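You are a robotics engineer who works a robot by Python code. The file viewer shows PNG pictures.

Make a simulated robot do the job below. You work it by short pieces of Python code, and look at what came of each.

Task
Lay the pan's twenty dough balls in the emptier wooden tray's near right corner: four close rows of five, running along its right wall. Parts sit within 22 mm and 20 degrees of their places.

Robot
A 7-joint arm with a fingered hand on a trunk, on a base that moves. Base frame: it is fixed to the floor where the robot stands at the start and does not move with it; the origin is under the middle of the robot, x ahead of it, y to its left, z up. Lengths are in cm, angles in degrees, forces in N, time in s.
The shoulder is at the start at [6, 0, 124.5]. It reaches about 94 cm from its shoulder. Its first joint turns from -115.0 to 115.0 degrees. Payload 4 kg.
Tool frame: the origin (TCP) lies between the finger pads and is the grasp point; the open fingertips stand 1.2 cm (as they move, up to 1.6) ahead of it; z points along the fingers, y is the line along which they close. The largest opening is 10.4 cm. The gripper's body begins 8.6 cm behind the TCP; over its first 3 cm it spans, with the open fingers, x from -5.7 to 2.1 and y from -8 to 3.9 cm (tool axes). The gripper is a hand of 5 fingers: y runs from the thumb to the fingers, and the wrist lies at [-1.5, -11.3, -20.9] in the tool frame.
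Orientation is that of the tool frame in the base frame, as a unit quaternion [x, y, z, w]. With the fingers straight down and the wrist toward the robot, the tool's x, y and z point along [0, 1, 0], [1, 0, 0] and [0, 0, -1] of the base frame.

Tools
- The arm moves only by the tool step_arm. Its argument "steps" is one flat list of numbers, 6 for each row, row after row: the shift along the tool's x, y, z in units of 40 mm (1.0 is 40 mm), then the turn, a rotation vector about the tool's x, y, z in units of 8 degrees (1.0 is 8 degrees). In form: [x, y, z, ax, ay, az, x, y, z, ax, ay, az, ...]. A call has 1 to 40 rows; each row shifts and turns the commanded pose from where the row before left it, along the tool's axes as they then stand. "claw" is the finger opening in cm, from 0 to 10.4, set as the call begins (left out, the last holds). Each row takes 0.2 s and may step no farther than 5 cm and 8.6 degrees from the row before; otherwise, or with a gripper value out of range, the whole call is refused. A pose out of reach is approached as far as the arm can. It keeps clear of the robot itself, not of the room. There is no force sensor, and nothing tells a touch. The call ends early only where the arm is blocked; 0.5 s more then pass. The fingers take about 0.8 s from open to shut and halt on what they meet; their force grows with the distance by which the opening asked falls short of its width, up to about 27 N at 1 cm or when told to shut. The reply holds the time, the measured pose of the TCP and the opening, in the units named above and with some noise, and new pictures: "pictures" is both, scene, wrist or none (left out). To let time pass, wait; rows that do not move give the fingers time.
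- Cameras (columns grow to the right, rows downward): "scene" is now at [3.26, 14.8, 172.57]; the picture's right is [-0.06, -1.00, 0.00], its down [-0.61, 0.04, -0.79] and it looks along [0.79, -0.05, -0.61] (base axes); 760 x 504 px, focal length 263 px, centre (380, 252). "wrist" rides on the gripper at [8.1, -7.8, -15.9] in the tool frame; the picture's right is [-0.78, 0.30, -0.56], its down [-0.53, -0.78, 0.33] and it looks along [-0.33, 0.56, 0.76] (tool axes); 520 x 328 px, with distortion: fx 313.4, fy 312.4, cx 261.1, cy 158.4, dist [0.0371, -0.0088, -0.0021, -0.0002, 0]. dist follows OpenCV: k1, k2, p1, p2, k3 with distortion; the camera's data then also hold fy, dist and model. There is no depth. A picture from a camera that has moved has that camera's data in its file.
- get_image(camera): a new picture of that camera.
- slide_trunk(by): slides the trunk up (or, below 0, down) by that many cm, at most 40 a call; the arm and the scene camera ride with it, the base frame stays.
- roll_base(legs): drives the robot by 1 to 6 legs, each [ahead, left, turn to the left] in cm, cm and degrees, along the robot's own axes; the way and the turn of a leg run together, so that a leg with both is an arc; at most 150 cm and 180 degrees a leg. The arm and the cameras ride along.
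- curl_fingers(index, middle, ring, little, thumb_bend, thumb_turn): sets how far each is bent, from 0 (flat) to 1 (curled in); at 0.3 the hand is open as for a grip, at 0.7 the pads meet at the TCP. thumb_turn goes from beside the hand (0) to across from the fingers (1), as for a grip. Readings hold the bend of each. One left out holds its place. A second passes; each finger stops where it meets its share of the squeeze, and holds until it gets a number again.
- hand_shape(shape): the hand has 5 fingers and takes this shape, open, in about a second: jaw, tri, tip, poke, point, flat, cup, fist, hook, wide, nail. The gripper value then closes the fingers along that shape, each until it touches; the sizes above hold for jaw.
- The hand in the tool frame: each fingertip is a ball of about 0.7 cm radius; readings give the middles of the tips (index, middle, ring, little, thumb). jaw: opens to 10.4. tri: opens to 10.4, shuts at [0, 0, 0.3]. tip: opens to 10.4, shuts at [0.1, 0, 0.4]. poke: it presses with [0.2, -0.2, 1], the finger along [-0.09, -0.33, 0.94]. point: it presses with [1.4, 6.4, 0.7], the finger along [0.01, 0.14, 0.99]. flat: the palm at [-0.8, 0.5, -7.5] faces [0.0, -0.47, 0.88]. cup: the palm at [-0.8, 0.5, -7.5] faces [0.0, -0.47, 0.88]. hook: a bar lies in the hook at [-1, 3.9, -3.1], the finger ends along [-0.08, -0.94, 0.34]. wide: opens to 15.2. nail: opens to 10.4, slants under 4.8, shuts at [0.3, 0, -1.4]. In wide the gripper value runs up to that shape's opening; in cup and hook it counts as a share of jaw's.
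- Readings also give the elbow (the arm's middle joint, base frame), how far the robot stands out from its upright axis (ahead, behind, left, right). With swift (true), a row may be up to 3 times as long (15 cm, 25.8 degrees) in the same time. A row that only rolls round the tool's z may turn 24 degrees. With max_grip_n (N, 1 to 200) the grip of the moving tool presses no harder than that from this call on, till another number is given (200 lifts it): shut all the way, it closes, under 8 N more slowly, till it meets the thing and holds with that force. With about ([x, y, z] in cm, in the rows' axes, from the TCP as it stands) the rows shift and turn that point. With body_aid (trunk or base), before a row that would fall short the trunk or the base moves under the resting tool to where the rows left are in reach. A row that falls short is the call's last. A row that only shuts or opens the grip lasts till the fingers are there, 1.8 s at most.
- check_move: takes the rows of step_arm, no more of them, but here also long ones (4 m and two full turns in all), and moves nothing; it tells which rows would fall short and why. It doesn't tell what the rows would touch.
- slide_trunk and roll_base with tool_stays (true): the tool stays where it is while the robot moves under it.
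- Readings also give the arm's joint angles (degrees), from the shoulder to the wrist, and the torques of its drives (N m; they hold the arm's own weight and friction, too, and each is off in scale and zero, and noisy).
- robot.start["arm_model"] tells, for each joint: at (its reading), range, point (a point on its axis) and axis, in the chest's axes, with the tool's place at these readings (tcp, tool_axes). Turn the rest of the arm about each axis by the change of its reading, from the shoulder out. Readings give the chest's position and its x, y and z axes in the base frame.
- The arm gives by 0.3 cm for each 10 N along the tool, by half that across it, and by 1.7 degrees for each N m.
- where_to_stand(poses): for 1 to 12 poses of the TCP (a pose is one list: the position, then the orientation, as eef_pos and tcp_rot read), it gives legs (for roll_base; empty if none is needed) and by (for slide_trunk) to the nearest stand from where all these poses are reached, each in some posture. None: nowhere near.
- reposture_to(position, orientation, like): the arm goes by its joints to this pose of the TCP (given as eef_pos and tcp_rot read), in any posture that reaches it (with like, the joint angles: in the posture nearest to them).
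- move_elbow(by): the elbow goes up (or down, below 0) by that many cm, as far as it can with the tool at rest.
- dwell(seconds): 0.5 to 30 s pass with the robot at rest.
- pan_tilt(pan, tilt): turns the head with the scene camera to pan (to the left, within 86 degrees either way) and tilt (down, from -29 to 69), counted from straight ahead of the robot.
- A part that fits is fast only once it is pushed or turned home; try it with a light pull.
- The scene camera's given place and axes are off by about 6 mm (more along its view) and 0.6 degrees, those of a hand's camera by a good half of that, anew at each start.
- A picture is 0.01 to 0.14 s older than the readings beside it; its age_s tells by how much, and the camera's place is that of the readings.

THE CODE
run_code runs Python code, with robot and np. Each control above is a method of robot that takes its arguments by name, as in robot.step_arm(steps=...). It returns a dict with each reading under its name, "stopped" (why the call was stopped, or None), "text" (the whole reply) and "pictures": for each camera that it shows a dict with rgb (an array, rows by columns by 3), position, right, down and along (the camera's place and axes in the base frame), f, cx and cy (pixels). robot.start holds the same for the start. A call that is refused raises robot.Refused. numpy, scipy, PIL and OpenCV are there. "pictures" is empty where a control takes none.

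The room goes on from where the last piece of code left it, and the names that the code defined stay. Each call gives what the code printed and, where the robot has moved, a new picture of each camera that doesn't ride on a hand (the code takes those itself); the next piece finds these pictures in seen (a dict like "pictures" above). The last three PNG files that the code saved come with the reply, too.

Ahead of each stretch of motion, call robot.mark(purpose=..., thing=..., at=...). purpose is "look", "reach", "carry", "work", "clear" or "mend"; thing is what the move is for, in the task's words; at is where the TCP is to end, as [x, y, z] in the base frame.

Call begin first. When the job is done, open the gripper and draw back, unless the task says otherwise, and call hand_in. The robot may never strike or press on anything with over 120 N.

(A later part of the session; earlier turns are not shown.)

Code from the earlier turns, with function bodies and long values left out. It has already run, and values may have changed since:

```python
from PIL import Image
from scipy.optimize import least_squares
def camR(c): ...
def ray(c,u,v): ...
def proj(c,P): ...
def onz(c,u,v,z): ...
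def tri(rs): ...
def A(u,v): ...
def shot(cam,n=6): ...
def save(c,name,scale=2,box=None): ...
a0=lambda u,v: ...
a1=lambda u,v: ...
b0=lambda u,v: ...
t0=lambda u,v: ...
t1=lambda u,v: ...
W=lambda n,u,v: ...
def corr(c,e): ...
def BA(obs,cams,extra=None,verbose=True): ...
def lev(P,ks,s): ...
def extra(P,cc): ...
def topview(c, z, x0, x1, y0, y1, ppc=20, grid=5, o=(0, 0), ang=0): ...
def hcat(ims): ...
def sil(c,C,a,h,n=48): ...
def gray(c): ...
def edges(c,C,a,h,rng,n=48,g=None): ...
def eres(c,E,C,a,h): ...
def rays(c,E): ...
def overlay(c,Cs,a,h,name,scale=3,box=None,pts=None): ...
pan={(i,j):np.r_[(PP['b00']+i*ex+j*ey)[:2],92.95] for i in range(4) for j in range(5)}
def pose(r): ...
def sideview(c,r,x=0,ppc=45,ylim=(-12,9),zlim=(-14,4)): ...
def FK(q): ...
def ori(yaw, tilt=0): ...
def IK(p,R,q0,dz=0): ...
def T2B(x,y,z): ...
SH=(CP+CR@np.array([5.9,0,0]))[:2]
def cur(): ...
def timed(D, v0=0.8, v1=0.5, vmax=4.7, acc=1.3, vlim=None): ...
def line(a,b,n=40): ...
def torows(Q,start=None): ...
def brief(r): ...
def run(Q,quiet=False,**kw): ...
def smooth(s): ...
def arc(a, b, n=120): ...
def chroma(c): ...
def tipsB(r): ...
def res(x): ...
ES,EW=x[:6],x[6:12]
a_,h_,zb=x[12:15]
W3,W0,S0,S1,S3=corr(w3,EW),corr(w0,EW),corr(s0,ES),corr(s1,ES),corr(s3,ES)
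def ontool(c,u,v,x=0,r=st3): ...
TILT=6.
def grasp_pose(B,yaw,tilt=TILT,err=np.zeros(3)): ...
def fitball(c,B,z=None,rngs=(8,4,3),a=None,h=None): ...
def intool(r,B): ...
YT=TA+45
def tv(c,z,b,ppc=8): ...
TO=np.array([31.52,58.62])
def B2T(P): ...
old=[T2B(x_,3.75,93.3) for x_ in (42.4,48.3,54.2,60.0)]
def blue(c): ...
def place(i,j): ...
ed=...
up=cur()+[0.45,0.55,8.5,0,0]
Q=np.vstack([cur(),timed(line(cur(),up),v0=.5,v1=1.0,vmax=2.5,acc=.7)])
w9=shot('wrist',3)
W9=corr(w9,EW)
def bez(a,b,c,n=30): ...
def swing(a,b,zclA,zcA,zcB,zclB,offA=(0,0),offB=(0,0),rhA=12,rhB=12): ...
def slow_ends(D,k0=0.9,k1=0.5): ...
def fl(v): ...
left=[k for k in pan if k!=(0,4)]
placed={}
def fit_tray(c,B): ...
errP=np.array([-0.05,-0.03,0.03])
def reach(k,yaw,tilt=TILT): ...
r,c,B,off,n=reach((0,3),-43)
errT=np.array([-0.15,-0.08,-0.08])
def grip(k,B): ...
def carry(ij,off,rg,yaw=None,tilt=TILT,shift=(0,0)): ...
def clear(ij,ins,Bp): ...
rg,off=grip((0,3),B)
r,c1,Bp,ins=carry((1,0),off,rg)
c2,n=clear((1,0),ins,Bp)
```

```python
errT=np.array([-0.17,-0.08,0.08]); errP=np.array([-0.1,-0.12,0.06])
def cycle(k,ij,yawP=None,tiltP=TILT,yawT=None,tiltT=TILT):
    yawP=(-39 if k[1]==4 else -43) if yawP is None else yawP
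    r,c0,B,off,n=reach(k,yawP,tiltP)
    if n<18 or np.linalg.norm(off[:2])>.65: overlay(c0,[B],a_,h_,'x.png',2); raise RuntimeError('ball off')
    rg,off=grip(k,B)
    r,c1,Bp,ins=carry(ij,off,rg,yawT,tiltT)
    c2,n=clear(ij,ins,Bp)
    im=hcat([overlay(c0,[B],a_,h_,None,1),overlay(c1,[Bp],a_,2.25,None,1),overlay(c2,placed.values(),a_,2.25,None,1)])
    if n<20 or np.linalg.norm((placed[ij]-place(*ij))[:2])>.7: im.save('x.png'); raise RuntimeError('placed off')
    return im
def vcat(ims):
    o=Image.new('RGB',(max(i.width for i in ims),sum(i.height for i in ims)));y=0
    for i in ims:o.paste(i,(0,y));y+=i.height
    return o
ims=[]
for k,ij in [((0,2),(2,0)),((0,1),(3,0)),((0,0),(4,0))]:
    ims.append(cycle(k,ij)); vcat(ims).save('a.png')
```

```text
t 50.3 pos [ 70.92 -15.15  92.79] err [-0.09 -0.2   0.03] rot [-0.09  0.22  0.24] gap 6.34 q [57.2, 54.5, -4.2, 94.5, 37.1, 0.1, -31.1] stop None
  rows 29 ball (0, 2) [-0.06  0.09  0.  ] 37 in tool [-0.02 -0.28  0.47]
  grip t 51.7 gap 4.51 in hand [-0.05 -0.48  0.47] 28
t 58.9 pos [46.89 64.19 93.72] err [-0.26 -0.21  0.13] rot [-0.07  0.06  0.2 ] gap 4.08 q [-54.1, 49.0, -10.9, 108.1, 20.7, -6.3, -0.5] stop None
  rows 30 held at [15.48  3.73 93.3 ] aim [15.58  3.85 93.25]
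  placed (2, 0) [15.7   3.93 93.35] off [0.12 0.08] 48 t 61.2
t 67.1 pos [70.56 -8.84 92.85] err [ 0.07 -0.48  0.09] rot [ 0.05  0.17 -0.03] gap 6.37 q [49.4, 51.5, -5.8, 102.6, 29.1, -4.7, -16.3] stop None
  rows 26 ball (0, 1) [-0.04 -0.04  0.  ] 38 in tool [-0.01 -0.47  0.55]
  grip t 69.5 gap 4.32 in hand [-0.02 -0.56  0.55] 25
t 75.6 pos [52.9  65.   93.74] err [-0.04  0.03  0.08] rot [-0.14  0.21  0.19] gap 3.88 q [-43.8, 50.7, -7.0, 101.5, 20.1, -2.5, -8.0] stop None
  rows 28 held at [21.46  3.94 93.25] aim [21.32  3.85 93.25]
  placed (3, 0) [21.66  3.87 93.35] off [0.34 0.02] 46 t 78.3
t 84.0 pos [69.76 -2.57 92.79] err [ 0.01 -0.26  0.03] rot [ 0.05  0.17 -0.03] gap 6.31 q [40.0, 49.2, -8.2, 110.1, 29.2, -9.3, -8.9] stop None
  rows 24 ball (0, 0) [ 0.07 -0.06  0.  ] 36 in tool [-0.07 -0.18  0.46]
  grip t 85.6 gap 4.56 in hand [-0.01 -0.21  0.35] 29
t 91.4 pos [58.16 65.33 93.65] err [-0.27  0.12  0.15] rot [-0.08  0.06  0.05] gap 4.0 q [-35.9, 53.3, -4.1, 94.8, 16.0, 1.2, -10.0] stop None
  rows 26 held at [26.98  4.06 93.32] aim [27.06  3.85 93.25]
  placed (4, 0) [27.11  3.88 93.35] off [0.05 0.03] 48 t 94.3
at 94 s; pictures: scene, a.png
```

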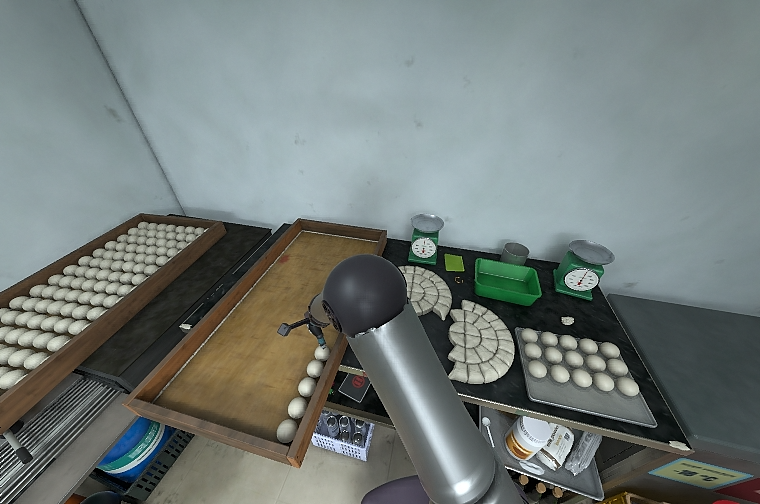

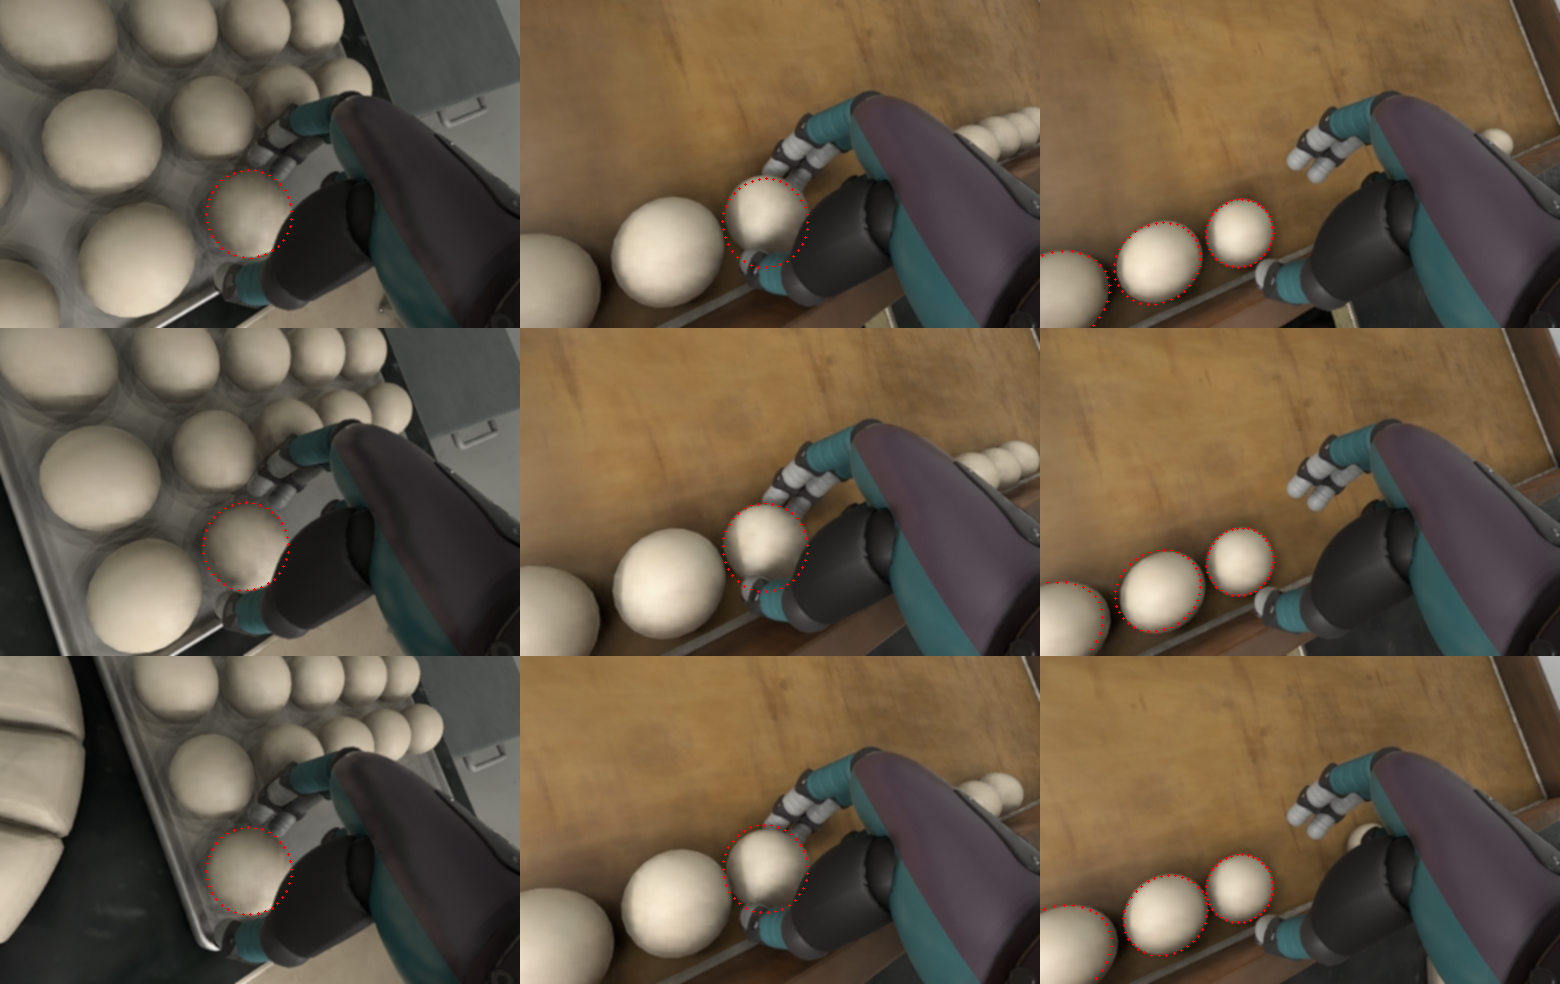

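```python
errP=np.array([-0.04,-0.22,0.05]); errT=np.array([-0.17,-0.03,0.1])
_grip=grip
def grip(k,B):
    r,off=_grip(k,B); off=off.copy(); off[1]=0.5*off[1]+0.5*(-0.2); off[0]=0.7*off[0]; return r,off
ims=[]
for k,ij in [((1,4),(0,1)),((1,3),(1,1))]:
    ims.append(cycle(k,ij)); vcat(ims).save('a.png')
```

```text
t 101.2 pos [ 78.76 -27.1   92.79] err [ 0.12 -0.42  0.02] rot [-0.46 -0.17  0.14] gap 6.46 q [58.6, 70.3, -13.5, 58.8, 32.4, 22.4, -25.9] stop None
  rows 31 ball (1, 4) [-0.06 -0.13  0.  ] 35 in tool [-0.18 -0.32  0.47]
  grip t 103.6 gap 4.21 in hand [-0.08 -0.53  0.28] 23
t 112.0 pos [34.94 68.8  93.41] err [-0.17 -0.05  0.02] rot [-0.08  0.05 -0.06] gap 4.01 q [-84.2, 53.7, -26.5, 104.9, 14.5, 1.0, 29.5] stop None
  rows 37 held at [ 4.1   9.51 93.17] aim [ 4.1   9.53 93.25]
  placed (0, 1) [ 4.03  9.31 93.35] off [-0.07 -0.22] 43 t 114.5
t 122.2 pos [ 77.84 -20.39  92.75] err [-0.06 -0.13 -0.02] rot [ 0.25  0.01 -0.14] gap 6.42 q [53.2, 63.8, -11.8, 73.4, 25.3, 13.7, -13.6] stop None
  rows 33 ball (1, 3) [-0.07  0.06  0.  ] 41 in tool [-0.16 -0.13  0.41]
  grip t 123.7 gap 4.5 in hand [-0.18 -0.35  0.41] 29
t 131.0 pos [40.53 69.47 93.47] err [-0.19  0.11 -0.06] rot [-0.08  0.4  -0.33] gap 4.18 q [-72.3, 53.2, -21.4, 101.8, 8.6, 0.8, 26.6] stop None
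  rows 34 held at [ 9.83  9.67 93.09] aim [ 9.84  9.53 93.25]
  placed (1, 1) [ 9.69  9.64 93.35] off [-0.15  0.11] 48 t 133.9
at 134 s; pictures: scene, a.png
```

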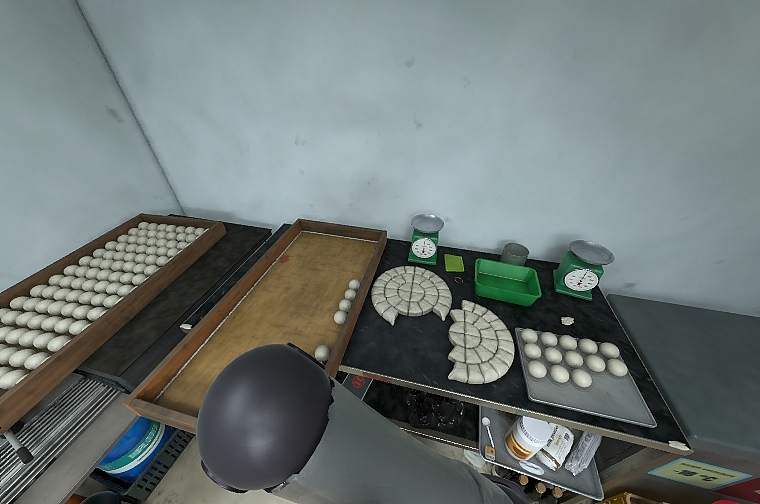

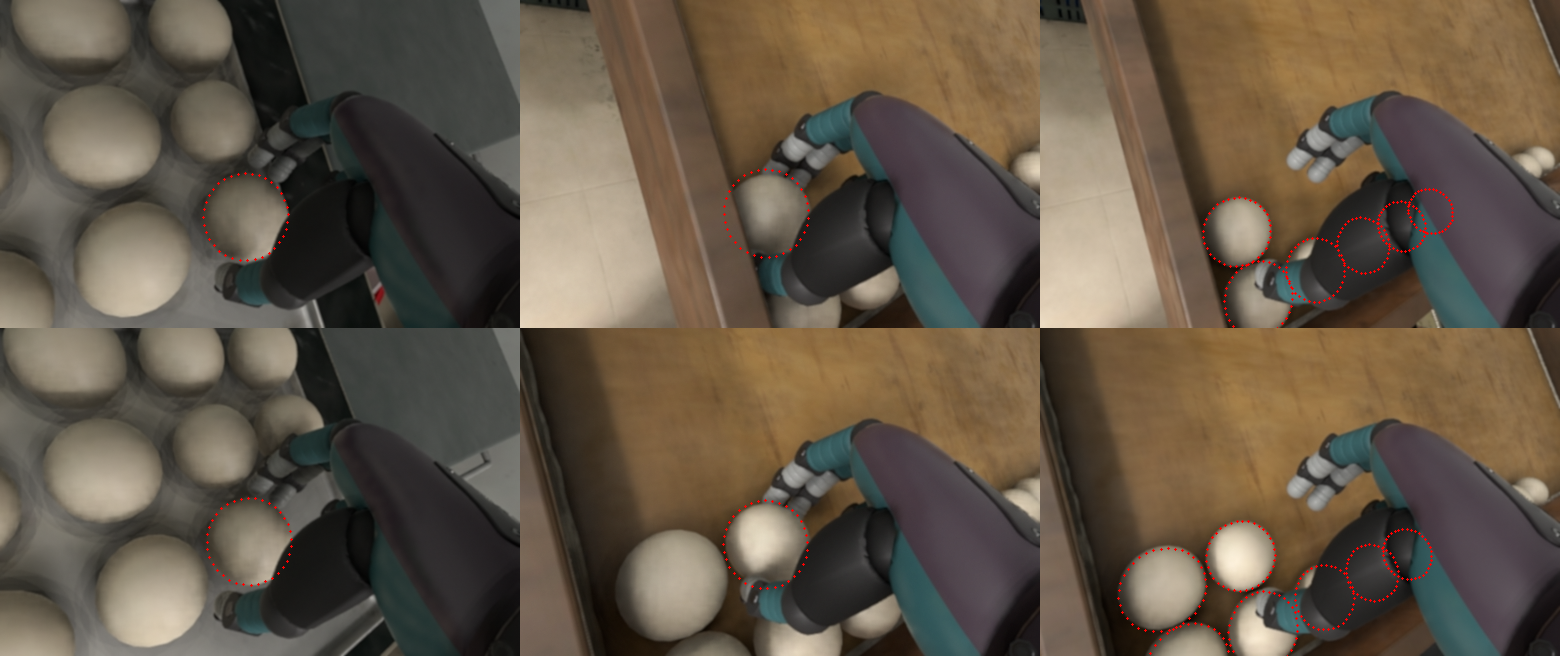

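```python
errT=np.array([-0.17,0.0,0.03])
ims=[]
for k,ij in [((1,2),(2,1)),((1,1),(3,1)),((1,0),(4,1))]:
    ims.append(cycle(k,ij)); vcat(ims).save('a.png')
```

```text
t 141.3 pos [ 77.05 -14.48  92.71] err [ 0.01 -0.27 -0.06] rot [-0.15  0.34 -0.12] gap 6.21 q [47.6, 59.3, -11.6, 83.9, 20.1, 7.6, -5.2] stop None
  rows 31 ball (1, 2) [0.   0.03 0.  ] 42 in tool [-0.07 -0.19  0.38]
  grip t 142.8 gap 4.44 in hand [-0.11 -0.36  0.44] 29
t 150.5 pos [46.38 69.79 93.76] err [-0.11 -0.04  0.13] rot [-0.11  0.31  0.04] gap 4.05 q [-60.9, 53.2, -16.2, 97.8, 2.8, 1.8, 23.3] stop None
  rows 32 held at [15.64  9.48 93.35] aim [15.58  9.53 93.25]
  placed (2, 1) [15.58  9.38 93.35] off [ 0.   -0.15] 48 t 152.9
t 159.6 pos [76.32 -8.11 92.75] err [-0.09 -0.12 -0.02] rot [ 0.2   0.11 -0.14] gap 6.33 q [40.1, 56.1, -13.2, 92.5, 13.5, 2.9, 7.0] stop None
  rows 28 ball (1, 1) [ 0.05 -0.03  0.  ] 40 in tool [-0.12  0.05  0.4 ]
  grip t 161.0 gap 4.51 in hand [-0.08 -0.23  0.43] 25
t 167.4 pos [52.08 70.31 93.72] err [-0.09  0.01  0.1 ] rot [-0.04  0.16  0.04] gap 4.03 q [-50.7, 55.1, -11.4, 91.9, 1.9, 3.8, 16.5] stop None
  rows 30 held at [21.4   9.54 93.32] aim [21.32  9.53 93.25]
  placed (3, 1) [21.27  9.37 93.35] off [-0.05 -0.16] 48 t 170.4
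t 176.8 pos [75.83 -1.57 92.61] err [-0.    0.01 -0.16] rot [-0.11 -0.04  0.08] gap 6.3 q [28.7, 54.6, -17.9, 99.5, 14.8, -0.6, 14.4] stop None
  rows 26 ball (1, 0) [ 0.01 -0.    0.  ] 37 in tool [-0.29  0.02  0.26]
  grip t 178.3 gap 4.59 in hand [-0.25 -0.02  0.24] 31
t 184.6 pos [57.52 70.81 93.53] err [-0.2   0.01  0.08] rot [-0.04  0.16 -0.06] gap 4.2 q [-41.4, 57.8, -6.4, 84.8, -1.5, 7.0, 12.8] stop None
  rows 27 held at [27.03  9.54 93.3 ] aim [27.06  9.53 93.25]
  placed (4, 1) [27.03  9.42 93.35] off [-0.03 -0.11] 48 t 186.9
at 187 s; pictures: scene, a.png
```

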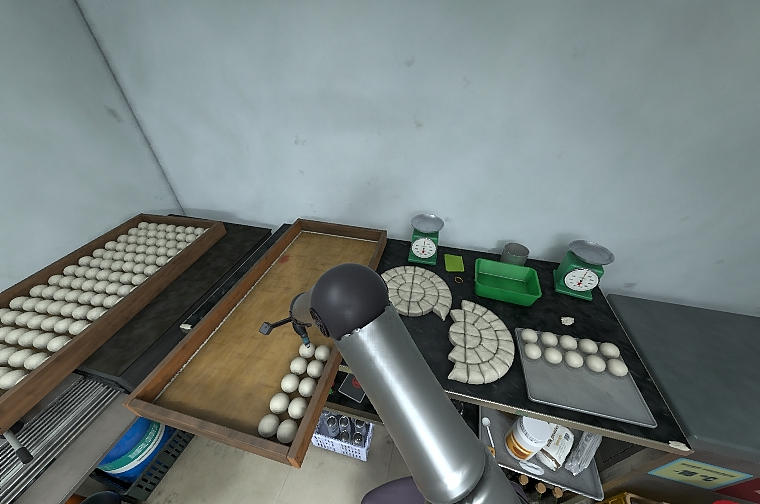

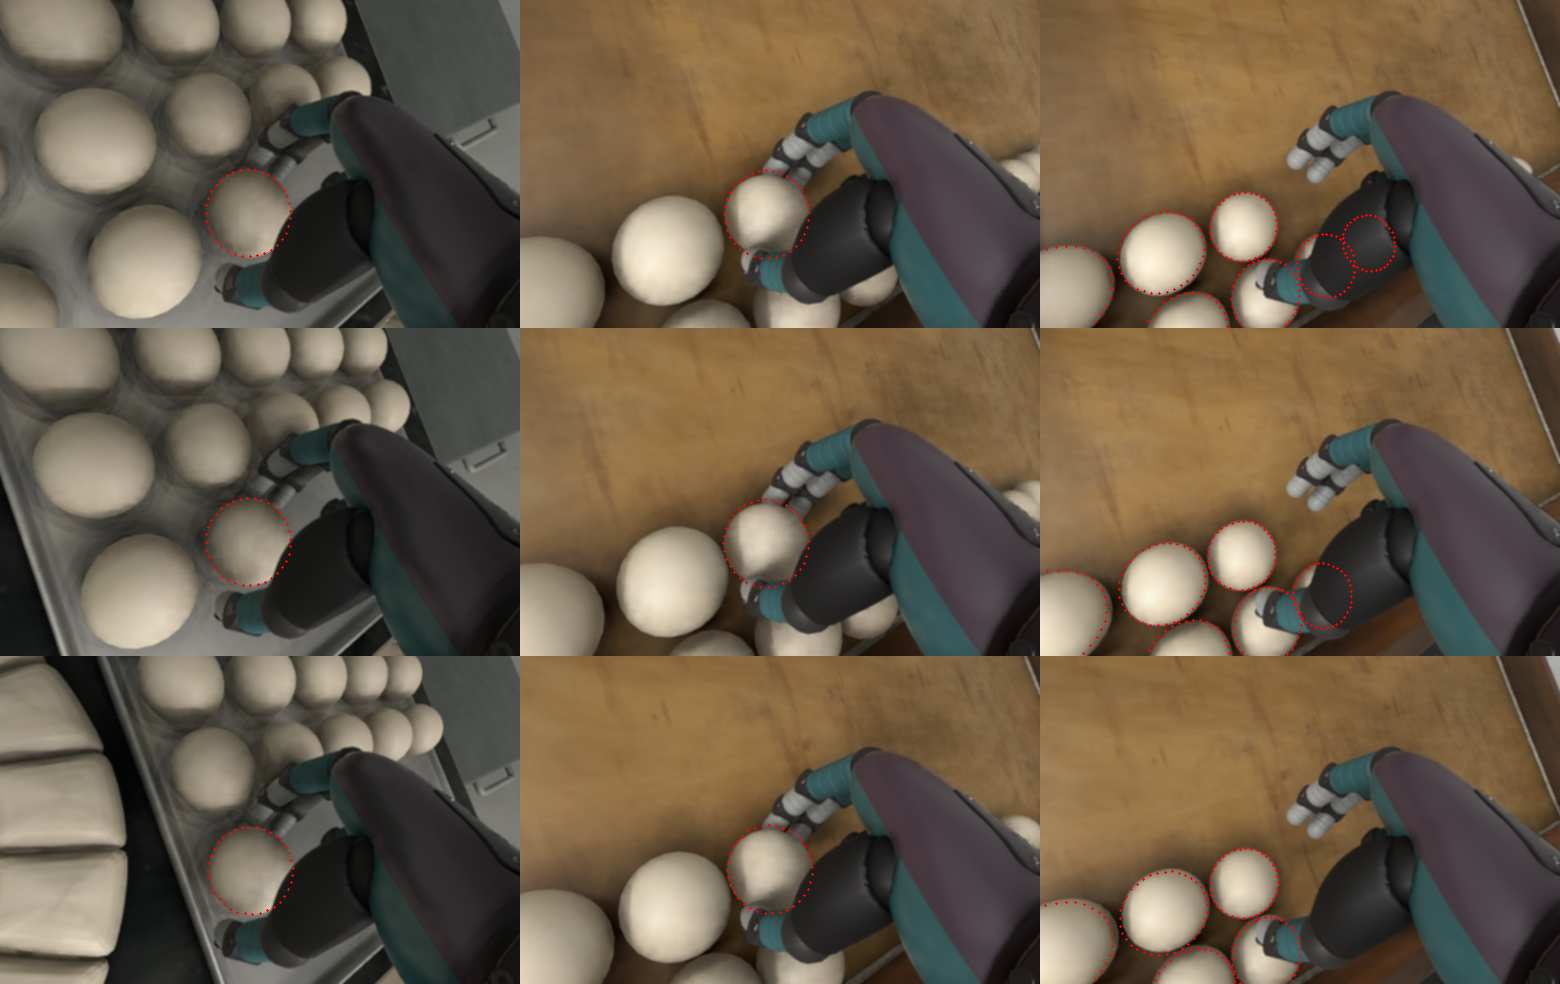

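```python
def arc(a,b,n=120):
    ra,rb=np.linalg.norm(a[:2]-SH),np.linalg.norm(b[:2]-SH)
    ta,tb=np.arctan2(*(a[:2]-SH)[::-1]),np.arctan2(*(b[:2]-SH)[::-1])
    s=np.linspace(0,1,n); sag=min(max(0,(ra+rb)/2-50)*0.8,0.8*(ra+rb)/2*(1-np.cos((tb-ta)/2)))
    rr=ra+(rb-ra)*s-sag*4*s*(1-s); th=ta+(tb-ta)*s
    D=np.linspace(a,b,n); D[:,0]=SH[0]+rr*np.cos(th); D[:,1]=SH[1]+rr*np.sin(th); return D
for k,ij in [((2,4),(0,2)),((3,4),(0,3))]:
    D=swing(np.r_[pan[k],-39,6],np.r_[place(*ij),YT,6],96.8,103,105.5,101,rhB=9); print(len(timed(D,v0=.7,v1=.3,vlim=slow_ends)),np.linalg.norm(D[:,:2]-SH,axis=1).min())
errP=np.array([-0.02,-0.17,0.0]); errT=np.array([-0.15,-0.06,0.06])
ims=[]
for k,ij in [((2,4),(0,2)),((2,3),(1,2)),((2,2),(2,2))]:
    ims.append(cycle(k,ij)); vcat(ims).save('a.png')
```

```text
36 51.19179682891443
37 52.77789912861507
t 193.2 pos [ 84.72 -26.26  92.78] err [ 0.05 -0.34 -0.04] rot [-0.3   0.04  0.04] gap 6.09 q [59.3, 76.9, -4.9, 43.3, 7.6, 28.8, -3.8] stop None
  rows 30 ball (2, 4) [ 0.01 -0.03  0.  ] 34 in tool [-0.02 -0.25  0.46]
  grip t 195.2 gap 4.33 in hand [-0.03 -0.54  0.34] 26
t 203.5 pos [34.5  74.31 93.45] err [-0.1  -0.21 -0.04] rot [-0.08  0.04 -0.17] gap 4.12 q [-82.0, 57.4, -24.7, 93.4, -2.5, 8.5, 46.7] stop None
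  rows 36 held at [ 4.13 15.05 93.15] aim [ 4.1  15.21 93.25]
  placed (0, 2) [ 4.01 15.02 93.35] off [-0.09 -0.19] 44 t 205.9
t 213.8 pos [ 83.87 -19.93  92.69] err [-0.16 -0.15 -0.13] rot [ 0.11  0.32 -0.02] gap 6.15 q [52.4, 69.5, -7.9, 59.8, 3.8, 20.4, 8.6] stop None
  rows 33 ball (2, 3) [ 0.05 -0.01  0.  ] 41 in tool [0.01 0.06 0.33]
  grip t 215.3 gap 4.4 in hand [ 0.01 -0.1   0.35] 29
t 223.4 pos [40.19 74.82 93.44] err [-0.01 -0.05 -0.09] rot [-0.04  0.16 -0.06] gap 4.03 q [-71.3, 57.0, -19.4, 90.7, -9.6, 8.0, 45.3] stop None
  rows 34 held at [ 9.98 15.21 93.11] aim [ 9.84 15.21 93.25]
  placed (1, 2) [ 9.81 15.15 93.35] off [-0.03 -0.06] 48 t 225.5
t 232.8 pos [ 83.24 -13.6   92.55] err [-0.17 -0.18 -0.27] rot [ 0.14 -0.04 -0.04] gap 6.42 q [46.2, 64.6, -8.9, 71.4, -2.3, 14.3, 19.2] stop None
  rows 30 ball (2, 2) [-0.   -0.06  0.  ] 37 in tool [-0.03  0.01  0.2 ]
  grip t 234.3 gap 4.6 in hand [-0.03 -0.05  0.18] 26
t 241.2 pos [45.66 75.52 93.43] err [-0.21  0.14  0.08] rot [0.29 0.05 0.04] gap 4.16 q [-61.3, 58.0, -14.2, 86.6, -14.5, 8.4, 42.2] stop None
  rows 32 held at [15.54 15.42 93.27] aim [15.58 15.21 93.25]
  placed (2, 2) [15.54 15.4  93.35] off [-0.04  0.19] 48 t 244.1
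at 244 s; pictures: scene, a.png
```

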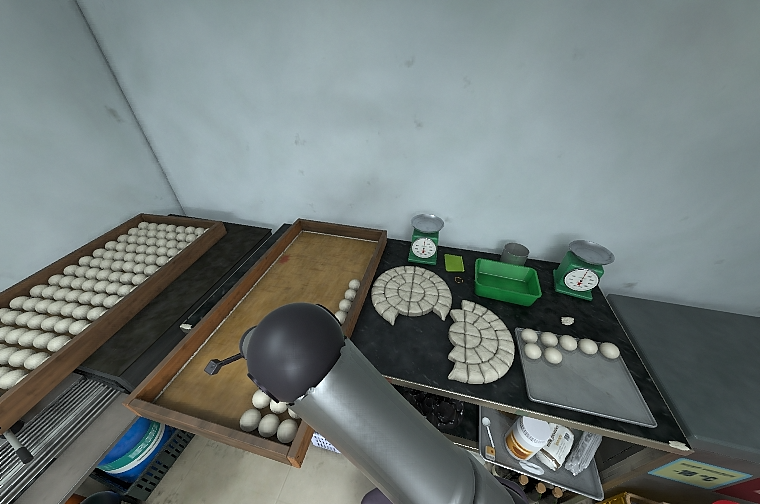

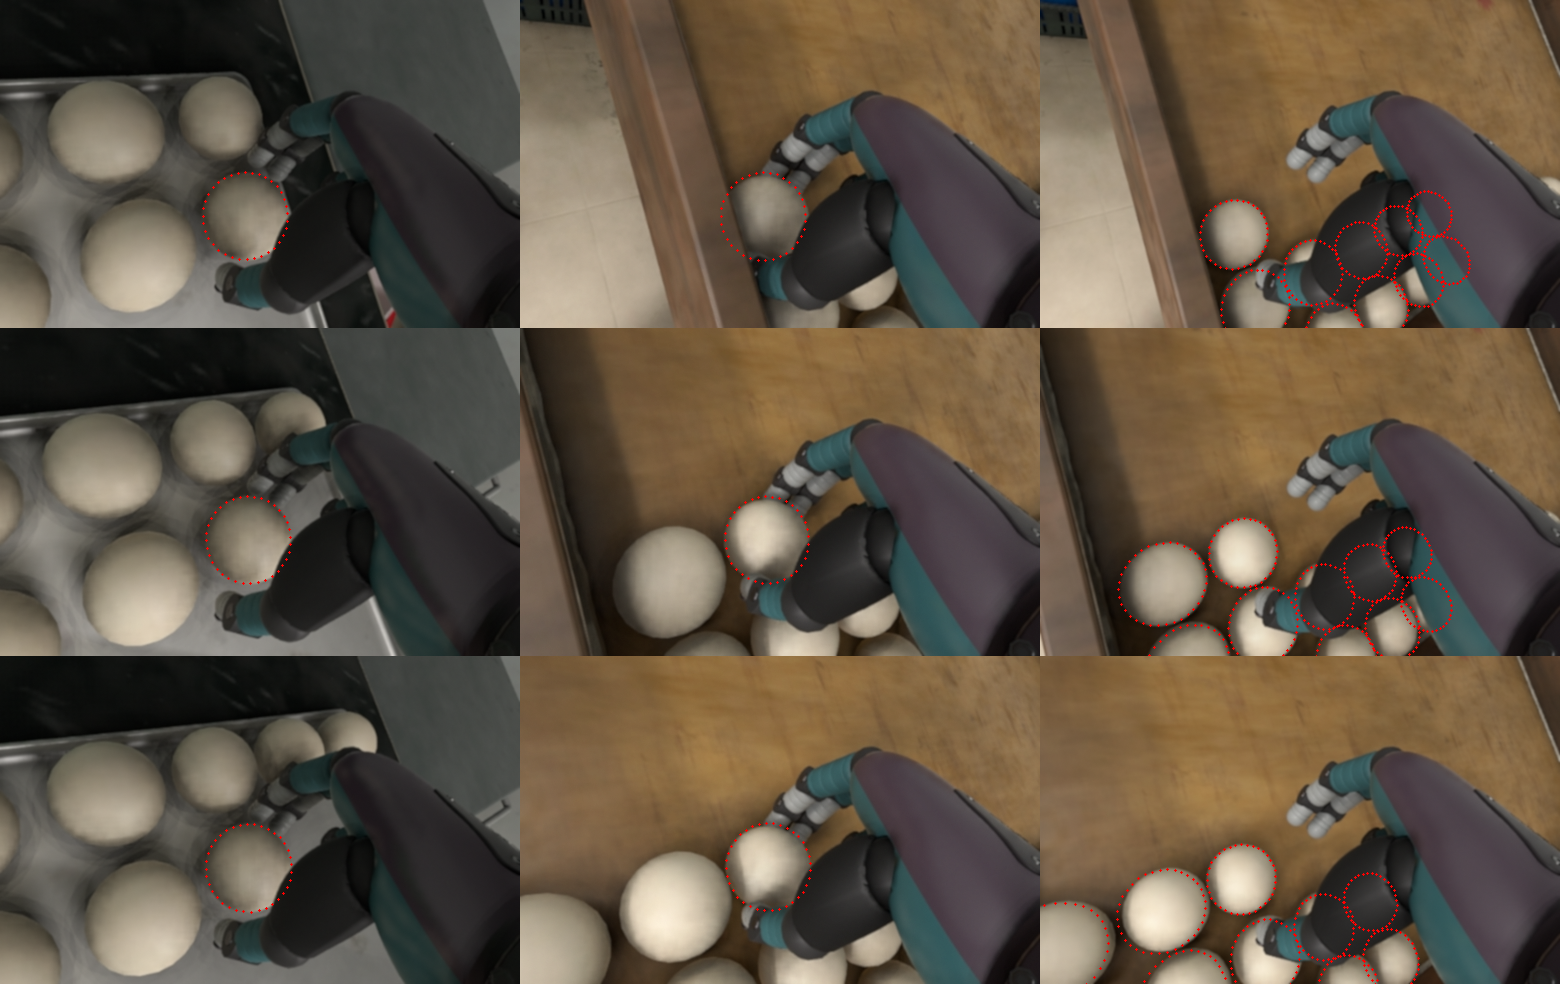

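```python
errP=np.array([-0.07,-0.17,-0.1]); errT=np.array([-0.15,-0.03,0.03])
ims=[]
for k,ij in [((2,1),(3,2)),((2,0),(4,2))]:
    ims.append(cycle(k,ij)); vcat(ims).save('a.png')
print({k:pan[k] for k in left})
for tl in (6,3,1,0,-2):
    g=np.r_[pan[3,4]-ori(-39,tl).apply([-0.1,-0.1,0.48])-errP,-39,tl]
    a=cur(); D=swing(a,g,a[2],a[2]+1.8,101.5,96.8,rhA=8); Q=timed(D,v0=1.0,v1=.3,vlim=slow_ends)
    print(tl,robot.check_move(steps=torows(Q))['text'][:200],IK(g[:3],ori(-39,tl),np.array([59,77,-5,43,8,29,-4.]))[0])
```

```text
t 250.9 pos [82.6  -7.46 92.72] err [-0.12 -0.25 -0.2 ] rot [0.18 0.2  0.38] gap 6.26 q [37.5, 60.9, -13.1, 80.3, -2.5, 10.9, 26.0] stop None
  rows 28 ball (2, 1) [0.06 0.14 0.  ] 42 in tool [ 0.13 -0.18  0.39]
  grip t 252.4 gap 4.54 in hand [ 0.06 -0.3   0.41] 32
t 258.8 pos [51.45 75.84 93.62] err [-0.28 -0.1   0.02] rot [0.26 0.3  0.03] gap 4.11 q [-50.2, 59.4, -7.2, 80.7, -19.3, 11.1, 38.0] stop None
  rows 29 held at [21.18 15.15 93.24] aim [21.32 15.21 93.25]
  placed (3, 2) [21.23 15.15 93.35] off [-0.09 -0.06] 48 t 261.6
t 268.0 pos [82.28 -1.06 92.75] err [-0.1  -0.15 -0.17] rot [-0.14  0.33  0.14] gap 6.4 q [27.0, 59.3, -17.8, 86.6, -5.5, 8.7, 37.4] stop None
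  rows 26 ball (2, 0) [-0.05 -0.01  0.  ] 37 in tool [-0.13 -0.1   0.41]
  grip t 269.7 gap 4.49 in hand [-0.12 -0.26  0.42] 22
t 275.7 pos [57.18 76.68 93.46] err [-0.16  0.14 -0.15] rot [ 0.31  0.14 -0.33] gap 4.15 q [-41.3, 62.7, -1.4, 73.0, -21.1, 14.7, 32.0] stop None
  rows 28 held at [27.07 15.39 93.07] aim [27.06 15.21 93.25]
  placed (4, 2) [26.97 15.4  93.35] off [-0.09  0.19] 48 t 278.6
{(3, 0): array([88.1 , -0.54, 92.35]), (3, 1): array([88.82, -6.96, 92.35]), (3, 2): array([ 89.51, -13.14,  92.35]), (3, 3): array([ 90.16, -19.34,  92.35]), (3, 4): array([ 90.74, -25.77,  92.35])}
6 every row is in reach
fingertips at the last pose, as now bent (base frame): [[94.1, -27.3, 91.9], [93.1, -28.7, 91.9], [89.2, -27.7, 98.2], [88.4, -28.5, 98.9], [87.9, -23.4, 92.7]] [56.71 93.   -7.73  9.86  5.86 46.25  3.9 ]
3 every row is in reach
fingertips at the last pose, as now bent (base frame): [[94.1, -27.3, 92.0], [93.1, -28.7, 92.0], [88.9, -27.5, 98.2], [88.2, -28.3, 98.9], [87.8, -23.4, 92.5]] [55.76 87.4  -7.99 22.28  6.61 36.56  3.14]
1 every row is in reach
fingertips at the last pose, as now bent (base frame): [[94.1, -27.3, 92.2], [93.1, -28.7, 92.2], [88.7, -27.3, 98.2], [88.0, -28.1, 98.9], [87.8, -23.4, 92.4]] [55.32 85.2  -8.15 27.54  7.05 31.56  2.76]
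0 every row is in reach
fingertips at the last pose, as now bent (base frame): [[94.1, -27.3, 92.3], [93.1, -28.7, 92.3], [88.7, -27.3, 98.2], [87.9, -28.1, 98.9], [87.8, -23.4, 92.4]] [55.12 84.3  -8.23 29.78  7.27 29.24  2.57]
-2 every row is in reach
fingertips at the last pose, as now bent (base frame): [[94.1, -27.3, 92.4], [93.0, -28.6, 92.4], [88.5, -27.1, 98.1], [87.7, -27.9, 98.8], [87.8, -23.4, 92.2]] [54.76 82.79 -8.37 33.74  7.73 24.85  2.18]
at 279 s; pictures: scene, a.png
```

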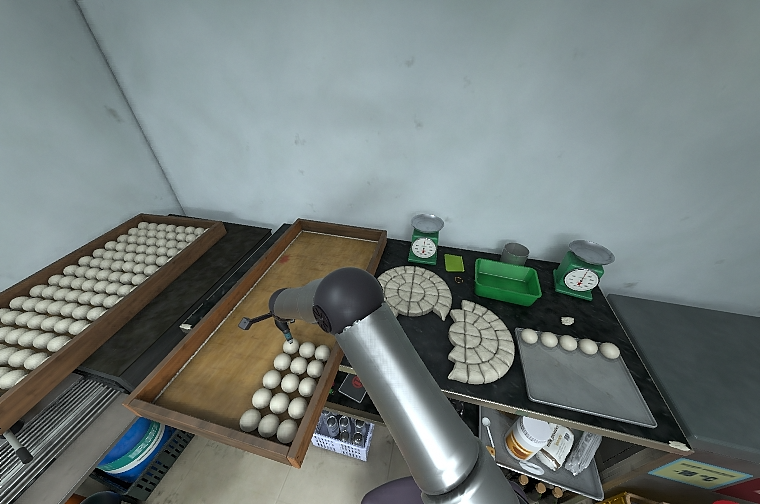

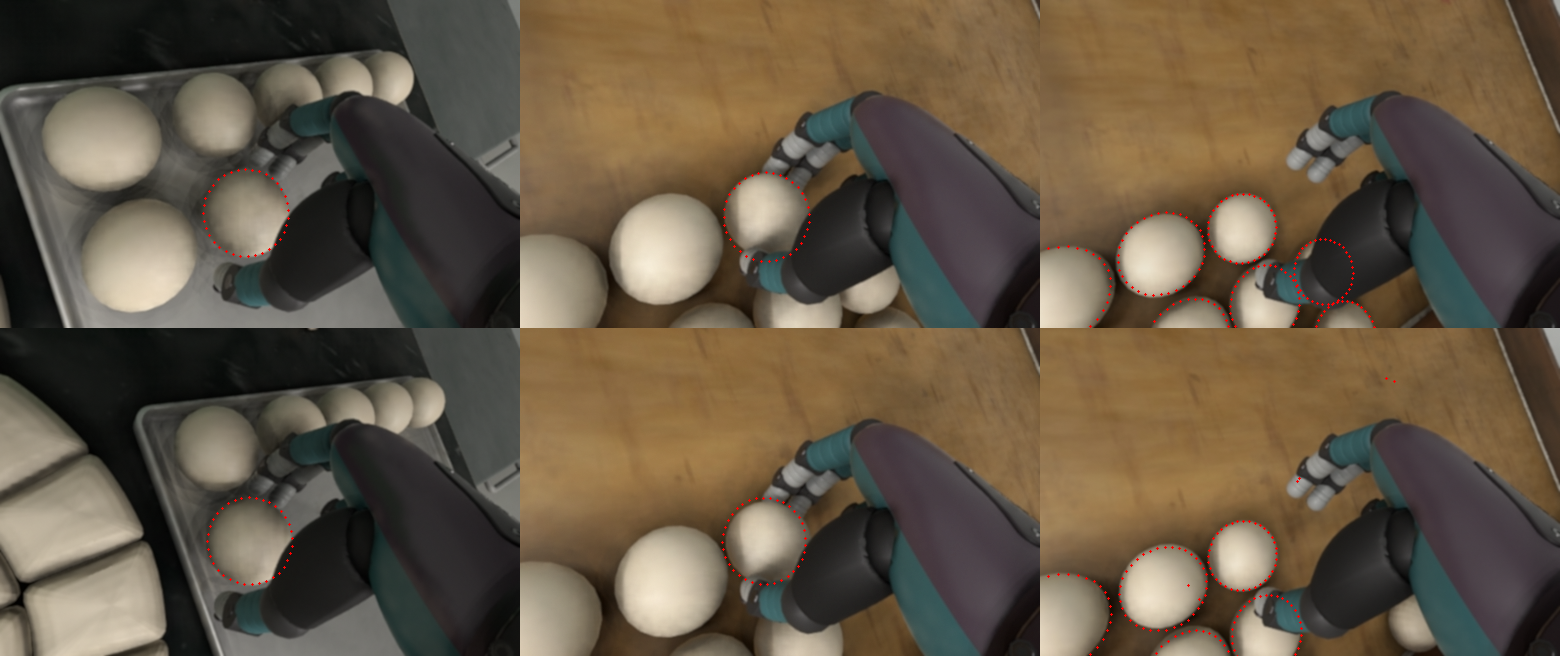

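```python
errP=np.array([-0.08,-0.2,-0.17]); errT=np.array([-0.16,-0.03,-0.03])
ims=[]
ims.append(cycle((3,4),(0,3),tiltP=1,yawT=YT+3,tiltT=3)); vcat(ims).save('a.png')
ims.append(cycle((3,3),(1,3),yawP=-41,tiltP=3,tiltT=3)); vcat(ims).save('a.png')
```

```text
t 286.2 pos [ 90.8  -25.6   92.71] err [-0.16 -0.04 -0.29] rot [ 0.15 -0.02 -0.07] gap 6.31 q [59.1, 84.5, 6.4, 29.0, -12.7, 30.9, 9.2] stop None
  rows 31 ball (3, 4) [-0.06 -0.05  0.  ] 35 in tool [-0.25  0.05  0.36]
  grip t 287.6 gap 4.62 in hand [-0.31 -0.16  0.32] 22
t 296.3 pos [33.74 79.98 93.67] err [-0.06 -0.13  0.08] rot [ 0.26  0.12 -0.13] gap 3.9 q [-78.9, 60.5, -20.1, 83.3, -21.9, 11.9, 62.3] stop None
  rows 37 held at [ 4.19 20.78 93.36] aim [ 4.1  20.89 93.25]
  placed (0, 3) [ 4.05 20.83 93.35] off [-0.05 -0.06] 40 t 298.6
t 306.1 pos [ 90.25 -19.5   92.78] err [-0.11 -0.33 -0.21] rot [ 0.07  0.18 -0.07] gap 6.46 q [53.2, 76.5, 0.6, 44.9, -14.0, 25.8, 20.5] stop None
  rows 34 ball (3, 3) [-0.04  0.07  0.  ] 36 in tool [ 0.04 -0.23  0.44]
  grip t 308.4 gap 4.27 in hand [ 0.22 -0.2   0.43] 28
t 316.6 pos [39.68 80.26 93.66] err [-0.15 -0.16 -0.04] rot [-0.11  0.17 -0.02] gap 3.95 q [-69.8, 60.9, -15.6, 80.3, -27.6, 13.2, 62.7] stop None
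  rows 35 held at [ 9.84 20.75 93.24] aim [ 9.84 20.89 93.25]
  placed (1, 3) [ 9.7  20.82 93.35] off [-0.14 -0.07] 48 t 318.8
at 319 s; pictures: scene, a.png
```

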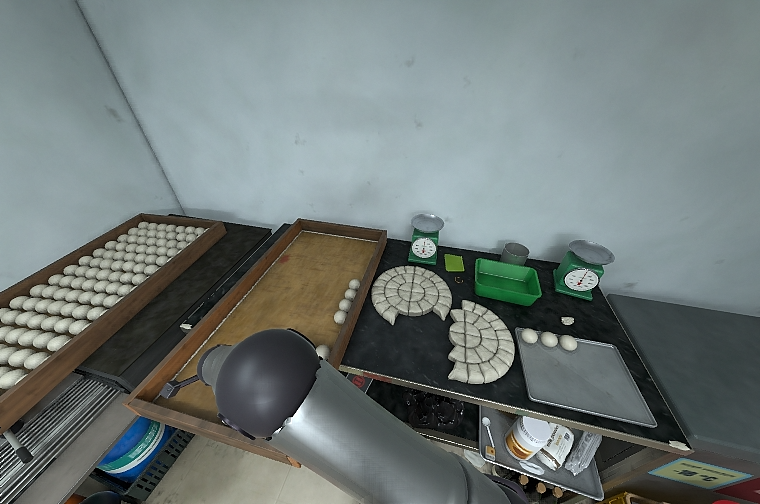

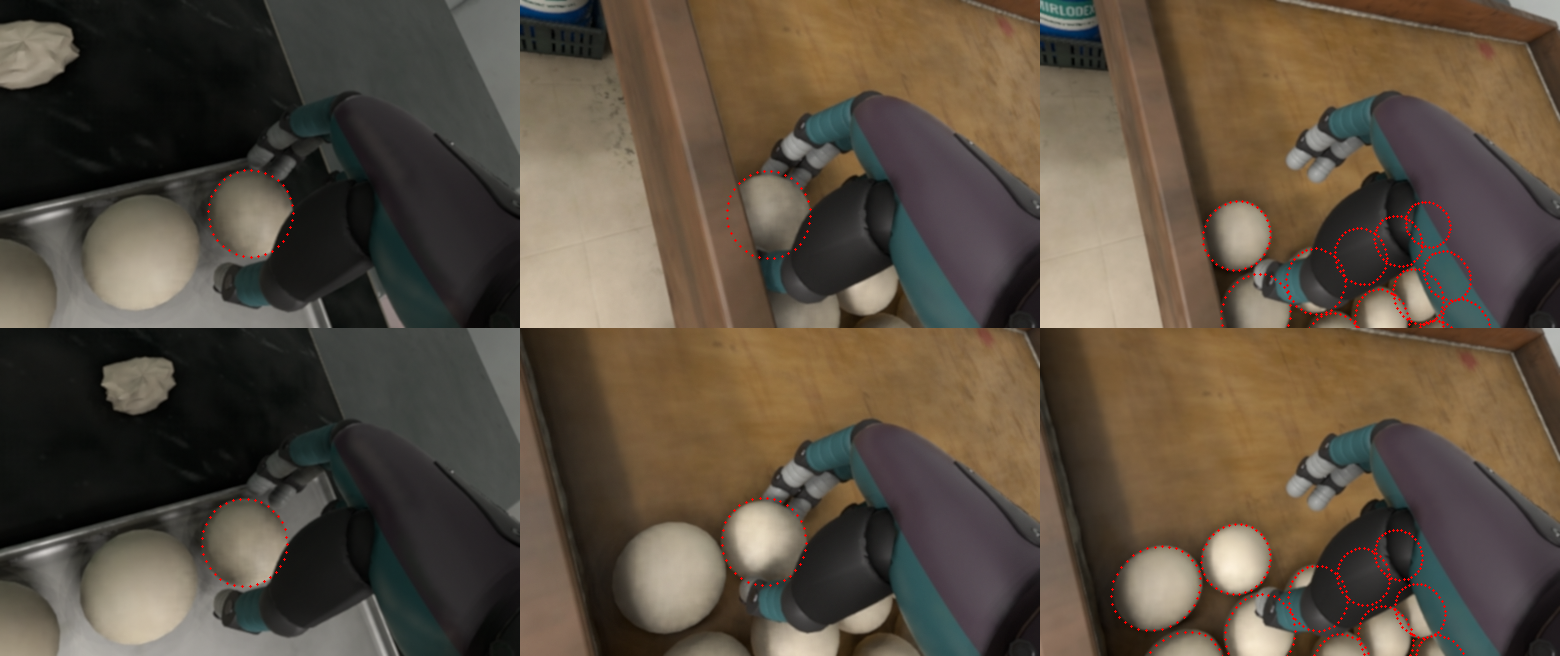

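```python
errP=np.array([-0.1,-0.2,-0.2]); errT=np.array([-0.18,-0.05,-0.03])
ims=[]
for k,ij in [((3,2),(2,3)),((3,1),(3,3)),((3,0),(4,3))]:
    ims.append(cycle(k,ij,yawP=-41,tiltP=4,tiltT=4)); vcat(ims).save('a.png')
```

```text
t 326.3 pos [ 89.51 -13.16  92.84] err [-0.23 -0.21 -0.18] rot [ 0.2  -0.09 -0.08] gap 6.46 q [47.2, 70.3, -2.3, 57.8, -17.7, 20.8, 30.7] stop None
  rows 31 ball (3, 2) [0.07 0.   0.  ] 35 in tool [0.03 0.05 0.49]
  grip t 327.9 gap 4.36 in hand [ 0.   -0.34  0.49] 23
t 335.9 pos [45.24 81.03 93.74] err [-0.26 -0.1  -0.01] rot [0.1  0.35 0.08] gap 4.13 q [-57.3, 61.9, -5.9, 75.0, -35.3, 16.2, 59.4] stop None
  rows 33 held at [15.5  20.85 93.28] aim [15.58 20.89 93.25]
  placed (2, 3) [15.44 20.82 93.35] off [-0.14 -0.07] 48 t 338.1
t 344.3 pos [88.89 -7.24 92.78] err [-0.22 -0.41 -0.24] rot [ 0.1   0.11 -0.07] gap 6.25 q [40.0, 66.5, -6.0, 66.7, -21.7, 17.4, 41.3] stop None
  rows 29 ball (3, 1) [-0.1   0.06  0.  ] 34 in tool [ 0.13 -0.26  0.45]
  grip t 346.9 gap 4.36 in hand [-0.08 -0.16  0.4 ] 23
t 354.2 pos [50.82 81.57 93.65] err [-0.29 -0.05 -0.02] rot [0.35 0.02 0.08] gap 4.19 q [-47.9, 64.4, 1.2, 69.5, -40.0, 18.2, 54.9] stop None
  rows 31 held at [21.21 20.9  93.26] aim [21.32 20.89 93.25]
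  placed (3, 3) [21.09 20.93 93.35] off [-0.23  0.04] 48 t 356.4
t 363.1 pos [88.03 -0.62 92.88] err [-0.3  -0.26 -0.14] rot [0.   0.07 0.08] gap 6.18 q [30.7, 63.2, -10.3, 75.0, -27.2, 14.6, 54.6] stop None
  rows 27 ball (3, 0) [0.01 0.08 0.  ] 34 in tool [ 0.14 -0.03  0.53]
  grip t 364.6 gap 4.56 in hand [ 0.1  -0.26  0.5 ] 22
t 371.7 pos [56.74 81.96 93.72] err [-0.21 -0.15 -0.04] rot [ 0.13  0.09 -0.03] gap 4.31 q [-38.6, 68.1, 9.1, 61.7, -41.2, 22.1, 46.2] stop None
  rows 29 held at [27.02 20.8  93.24] aim [27.06 20.89 93.25]
  placed (4, 3) [27.13 20.63 93.35] off [ 0.07 -0.26] 48 t 373.9
at 374 s; pictures: scene, a.png
```

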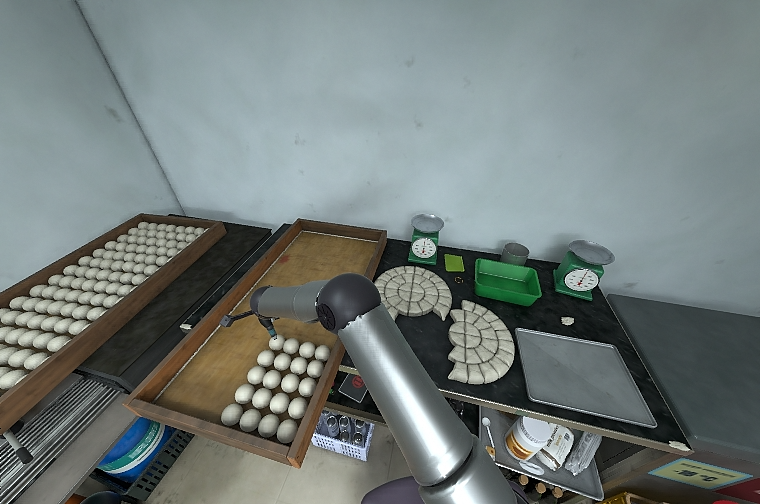

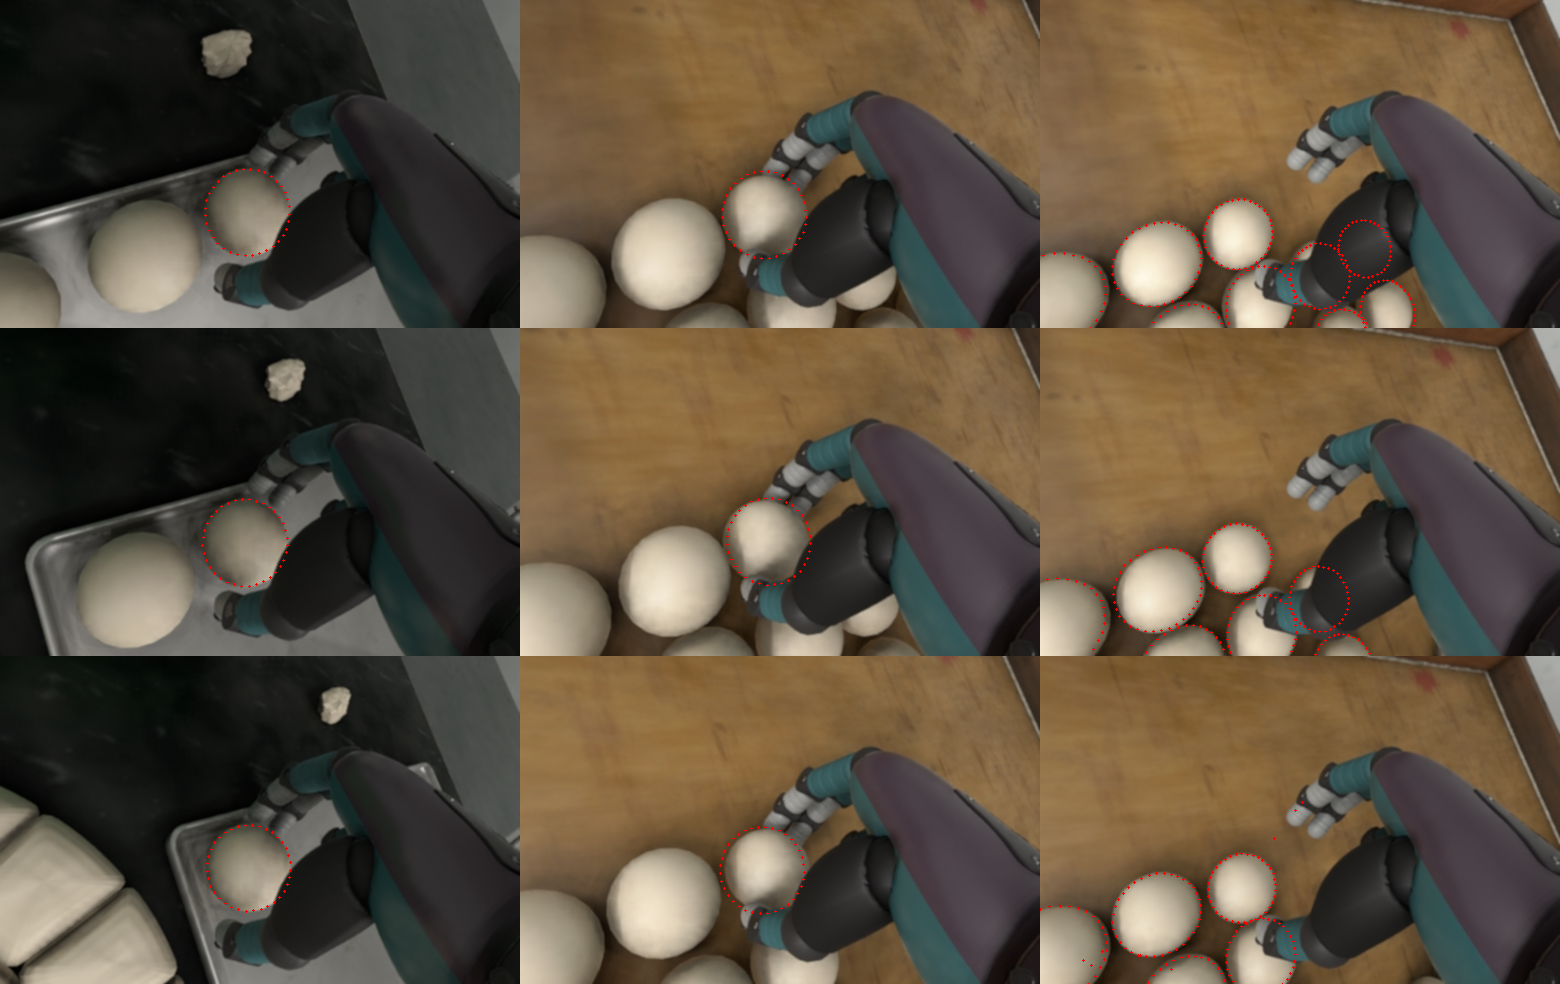

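```python
goal=np.array([69,28,116,22,0.])
robot.mark(purpose='clear',thing='dough balls in the wooden tray',at=fl(goal))
a=cur(); D=arc(a,goal,150); s=np.linspace(0,1,150); D[:,2]=a[2]+(goal[2]-a[2])*(1-(1-s)**3)
r=run(timed(D,v0=1.0,v1=.5),claw=10.4)
sf=shot('scene',8); SF=corr(sf,ES)
for j in range(4):
    row=[]
    for i in range(5):
        B=placed[i,j].copy()
        for rng in (2.5,2):
            E,w=edges(SF,B,a_,2.25,rng,g=blue(SF))
            B[:2]=least_squares(lambda x:eres(SF,E,np.r_[x,93.35],a_,2.25),B[:2],loss='cauchy',f_scale=.1).x
        row.append(B2T(B)[:2])
    print(j,[tuple(np.round(x,1).tolist()) for x in row])
overlay(SF,[place(i,j) for i in range(5) for j in range(4)]+old,a_,2.25,'a.png',6,(200,265,380,475))
hcat([topview(S3,91.5,20,130,-45,125,5,0),topview(SF,91.5,20,130,-45,125,5,0)]).save('b.png')
```

```text
t 377.6 pos [ 68.67  27.71 115.85] err [-0.33 -0.29 -0.15] rot [-0.03  0.16  0.02] gap 9.64 q [62.3, 12.7, 50.2, 120.9, -0.4, 15.1, -15.6] stop None
0 [(4.0, 4.0), (9.8, 4.0), (15.7, 3.9), (21.4, 4.1), (26.9, 4.0)]
1 [(4.0, 9.4), (9.7, 9.6), (15.6, 9.5), (21.1, 9.5), (26.8, 9.4)]
2 [(4.0, 14.9), (9.8, 15.1), (15.2, 15.4), (21.0, 15.2), (26.8, 15.3)]
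3 [(4.0, 20.6), (9.6, 20.6), (15.3, 20.6), (20.9, 20.9), (26.9, 20.6)]
at 379 s; pictures: scene, a.png, b.png
```

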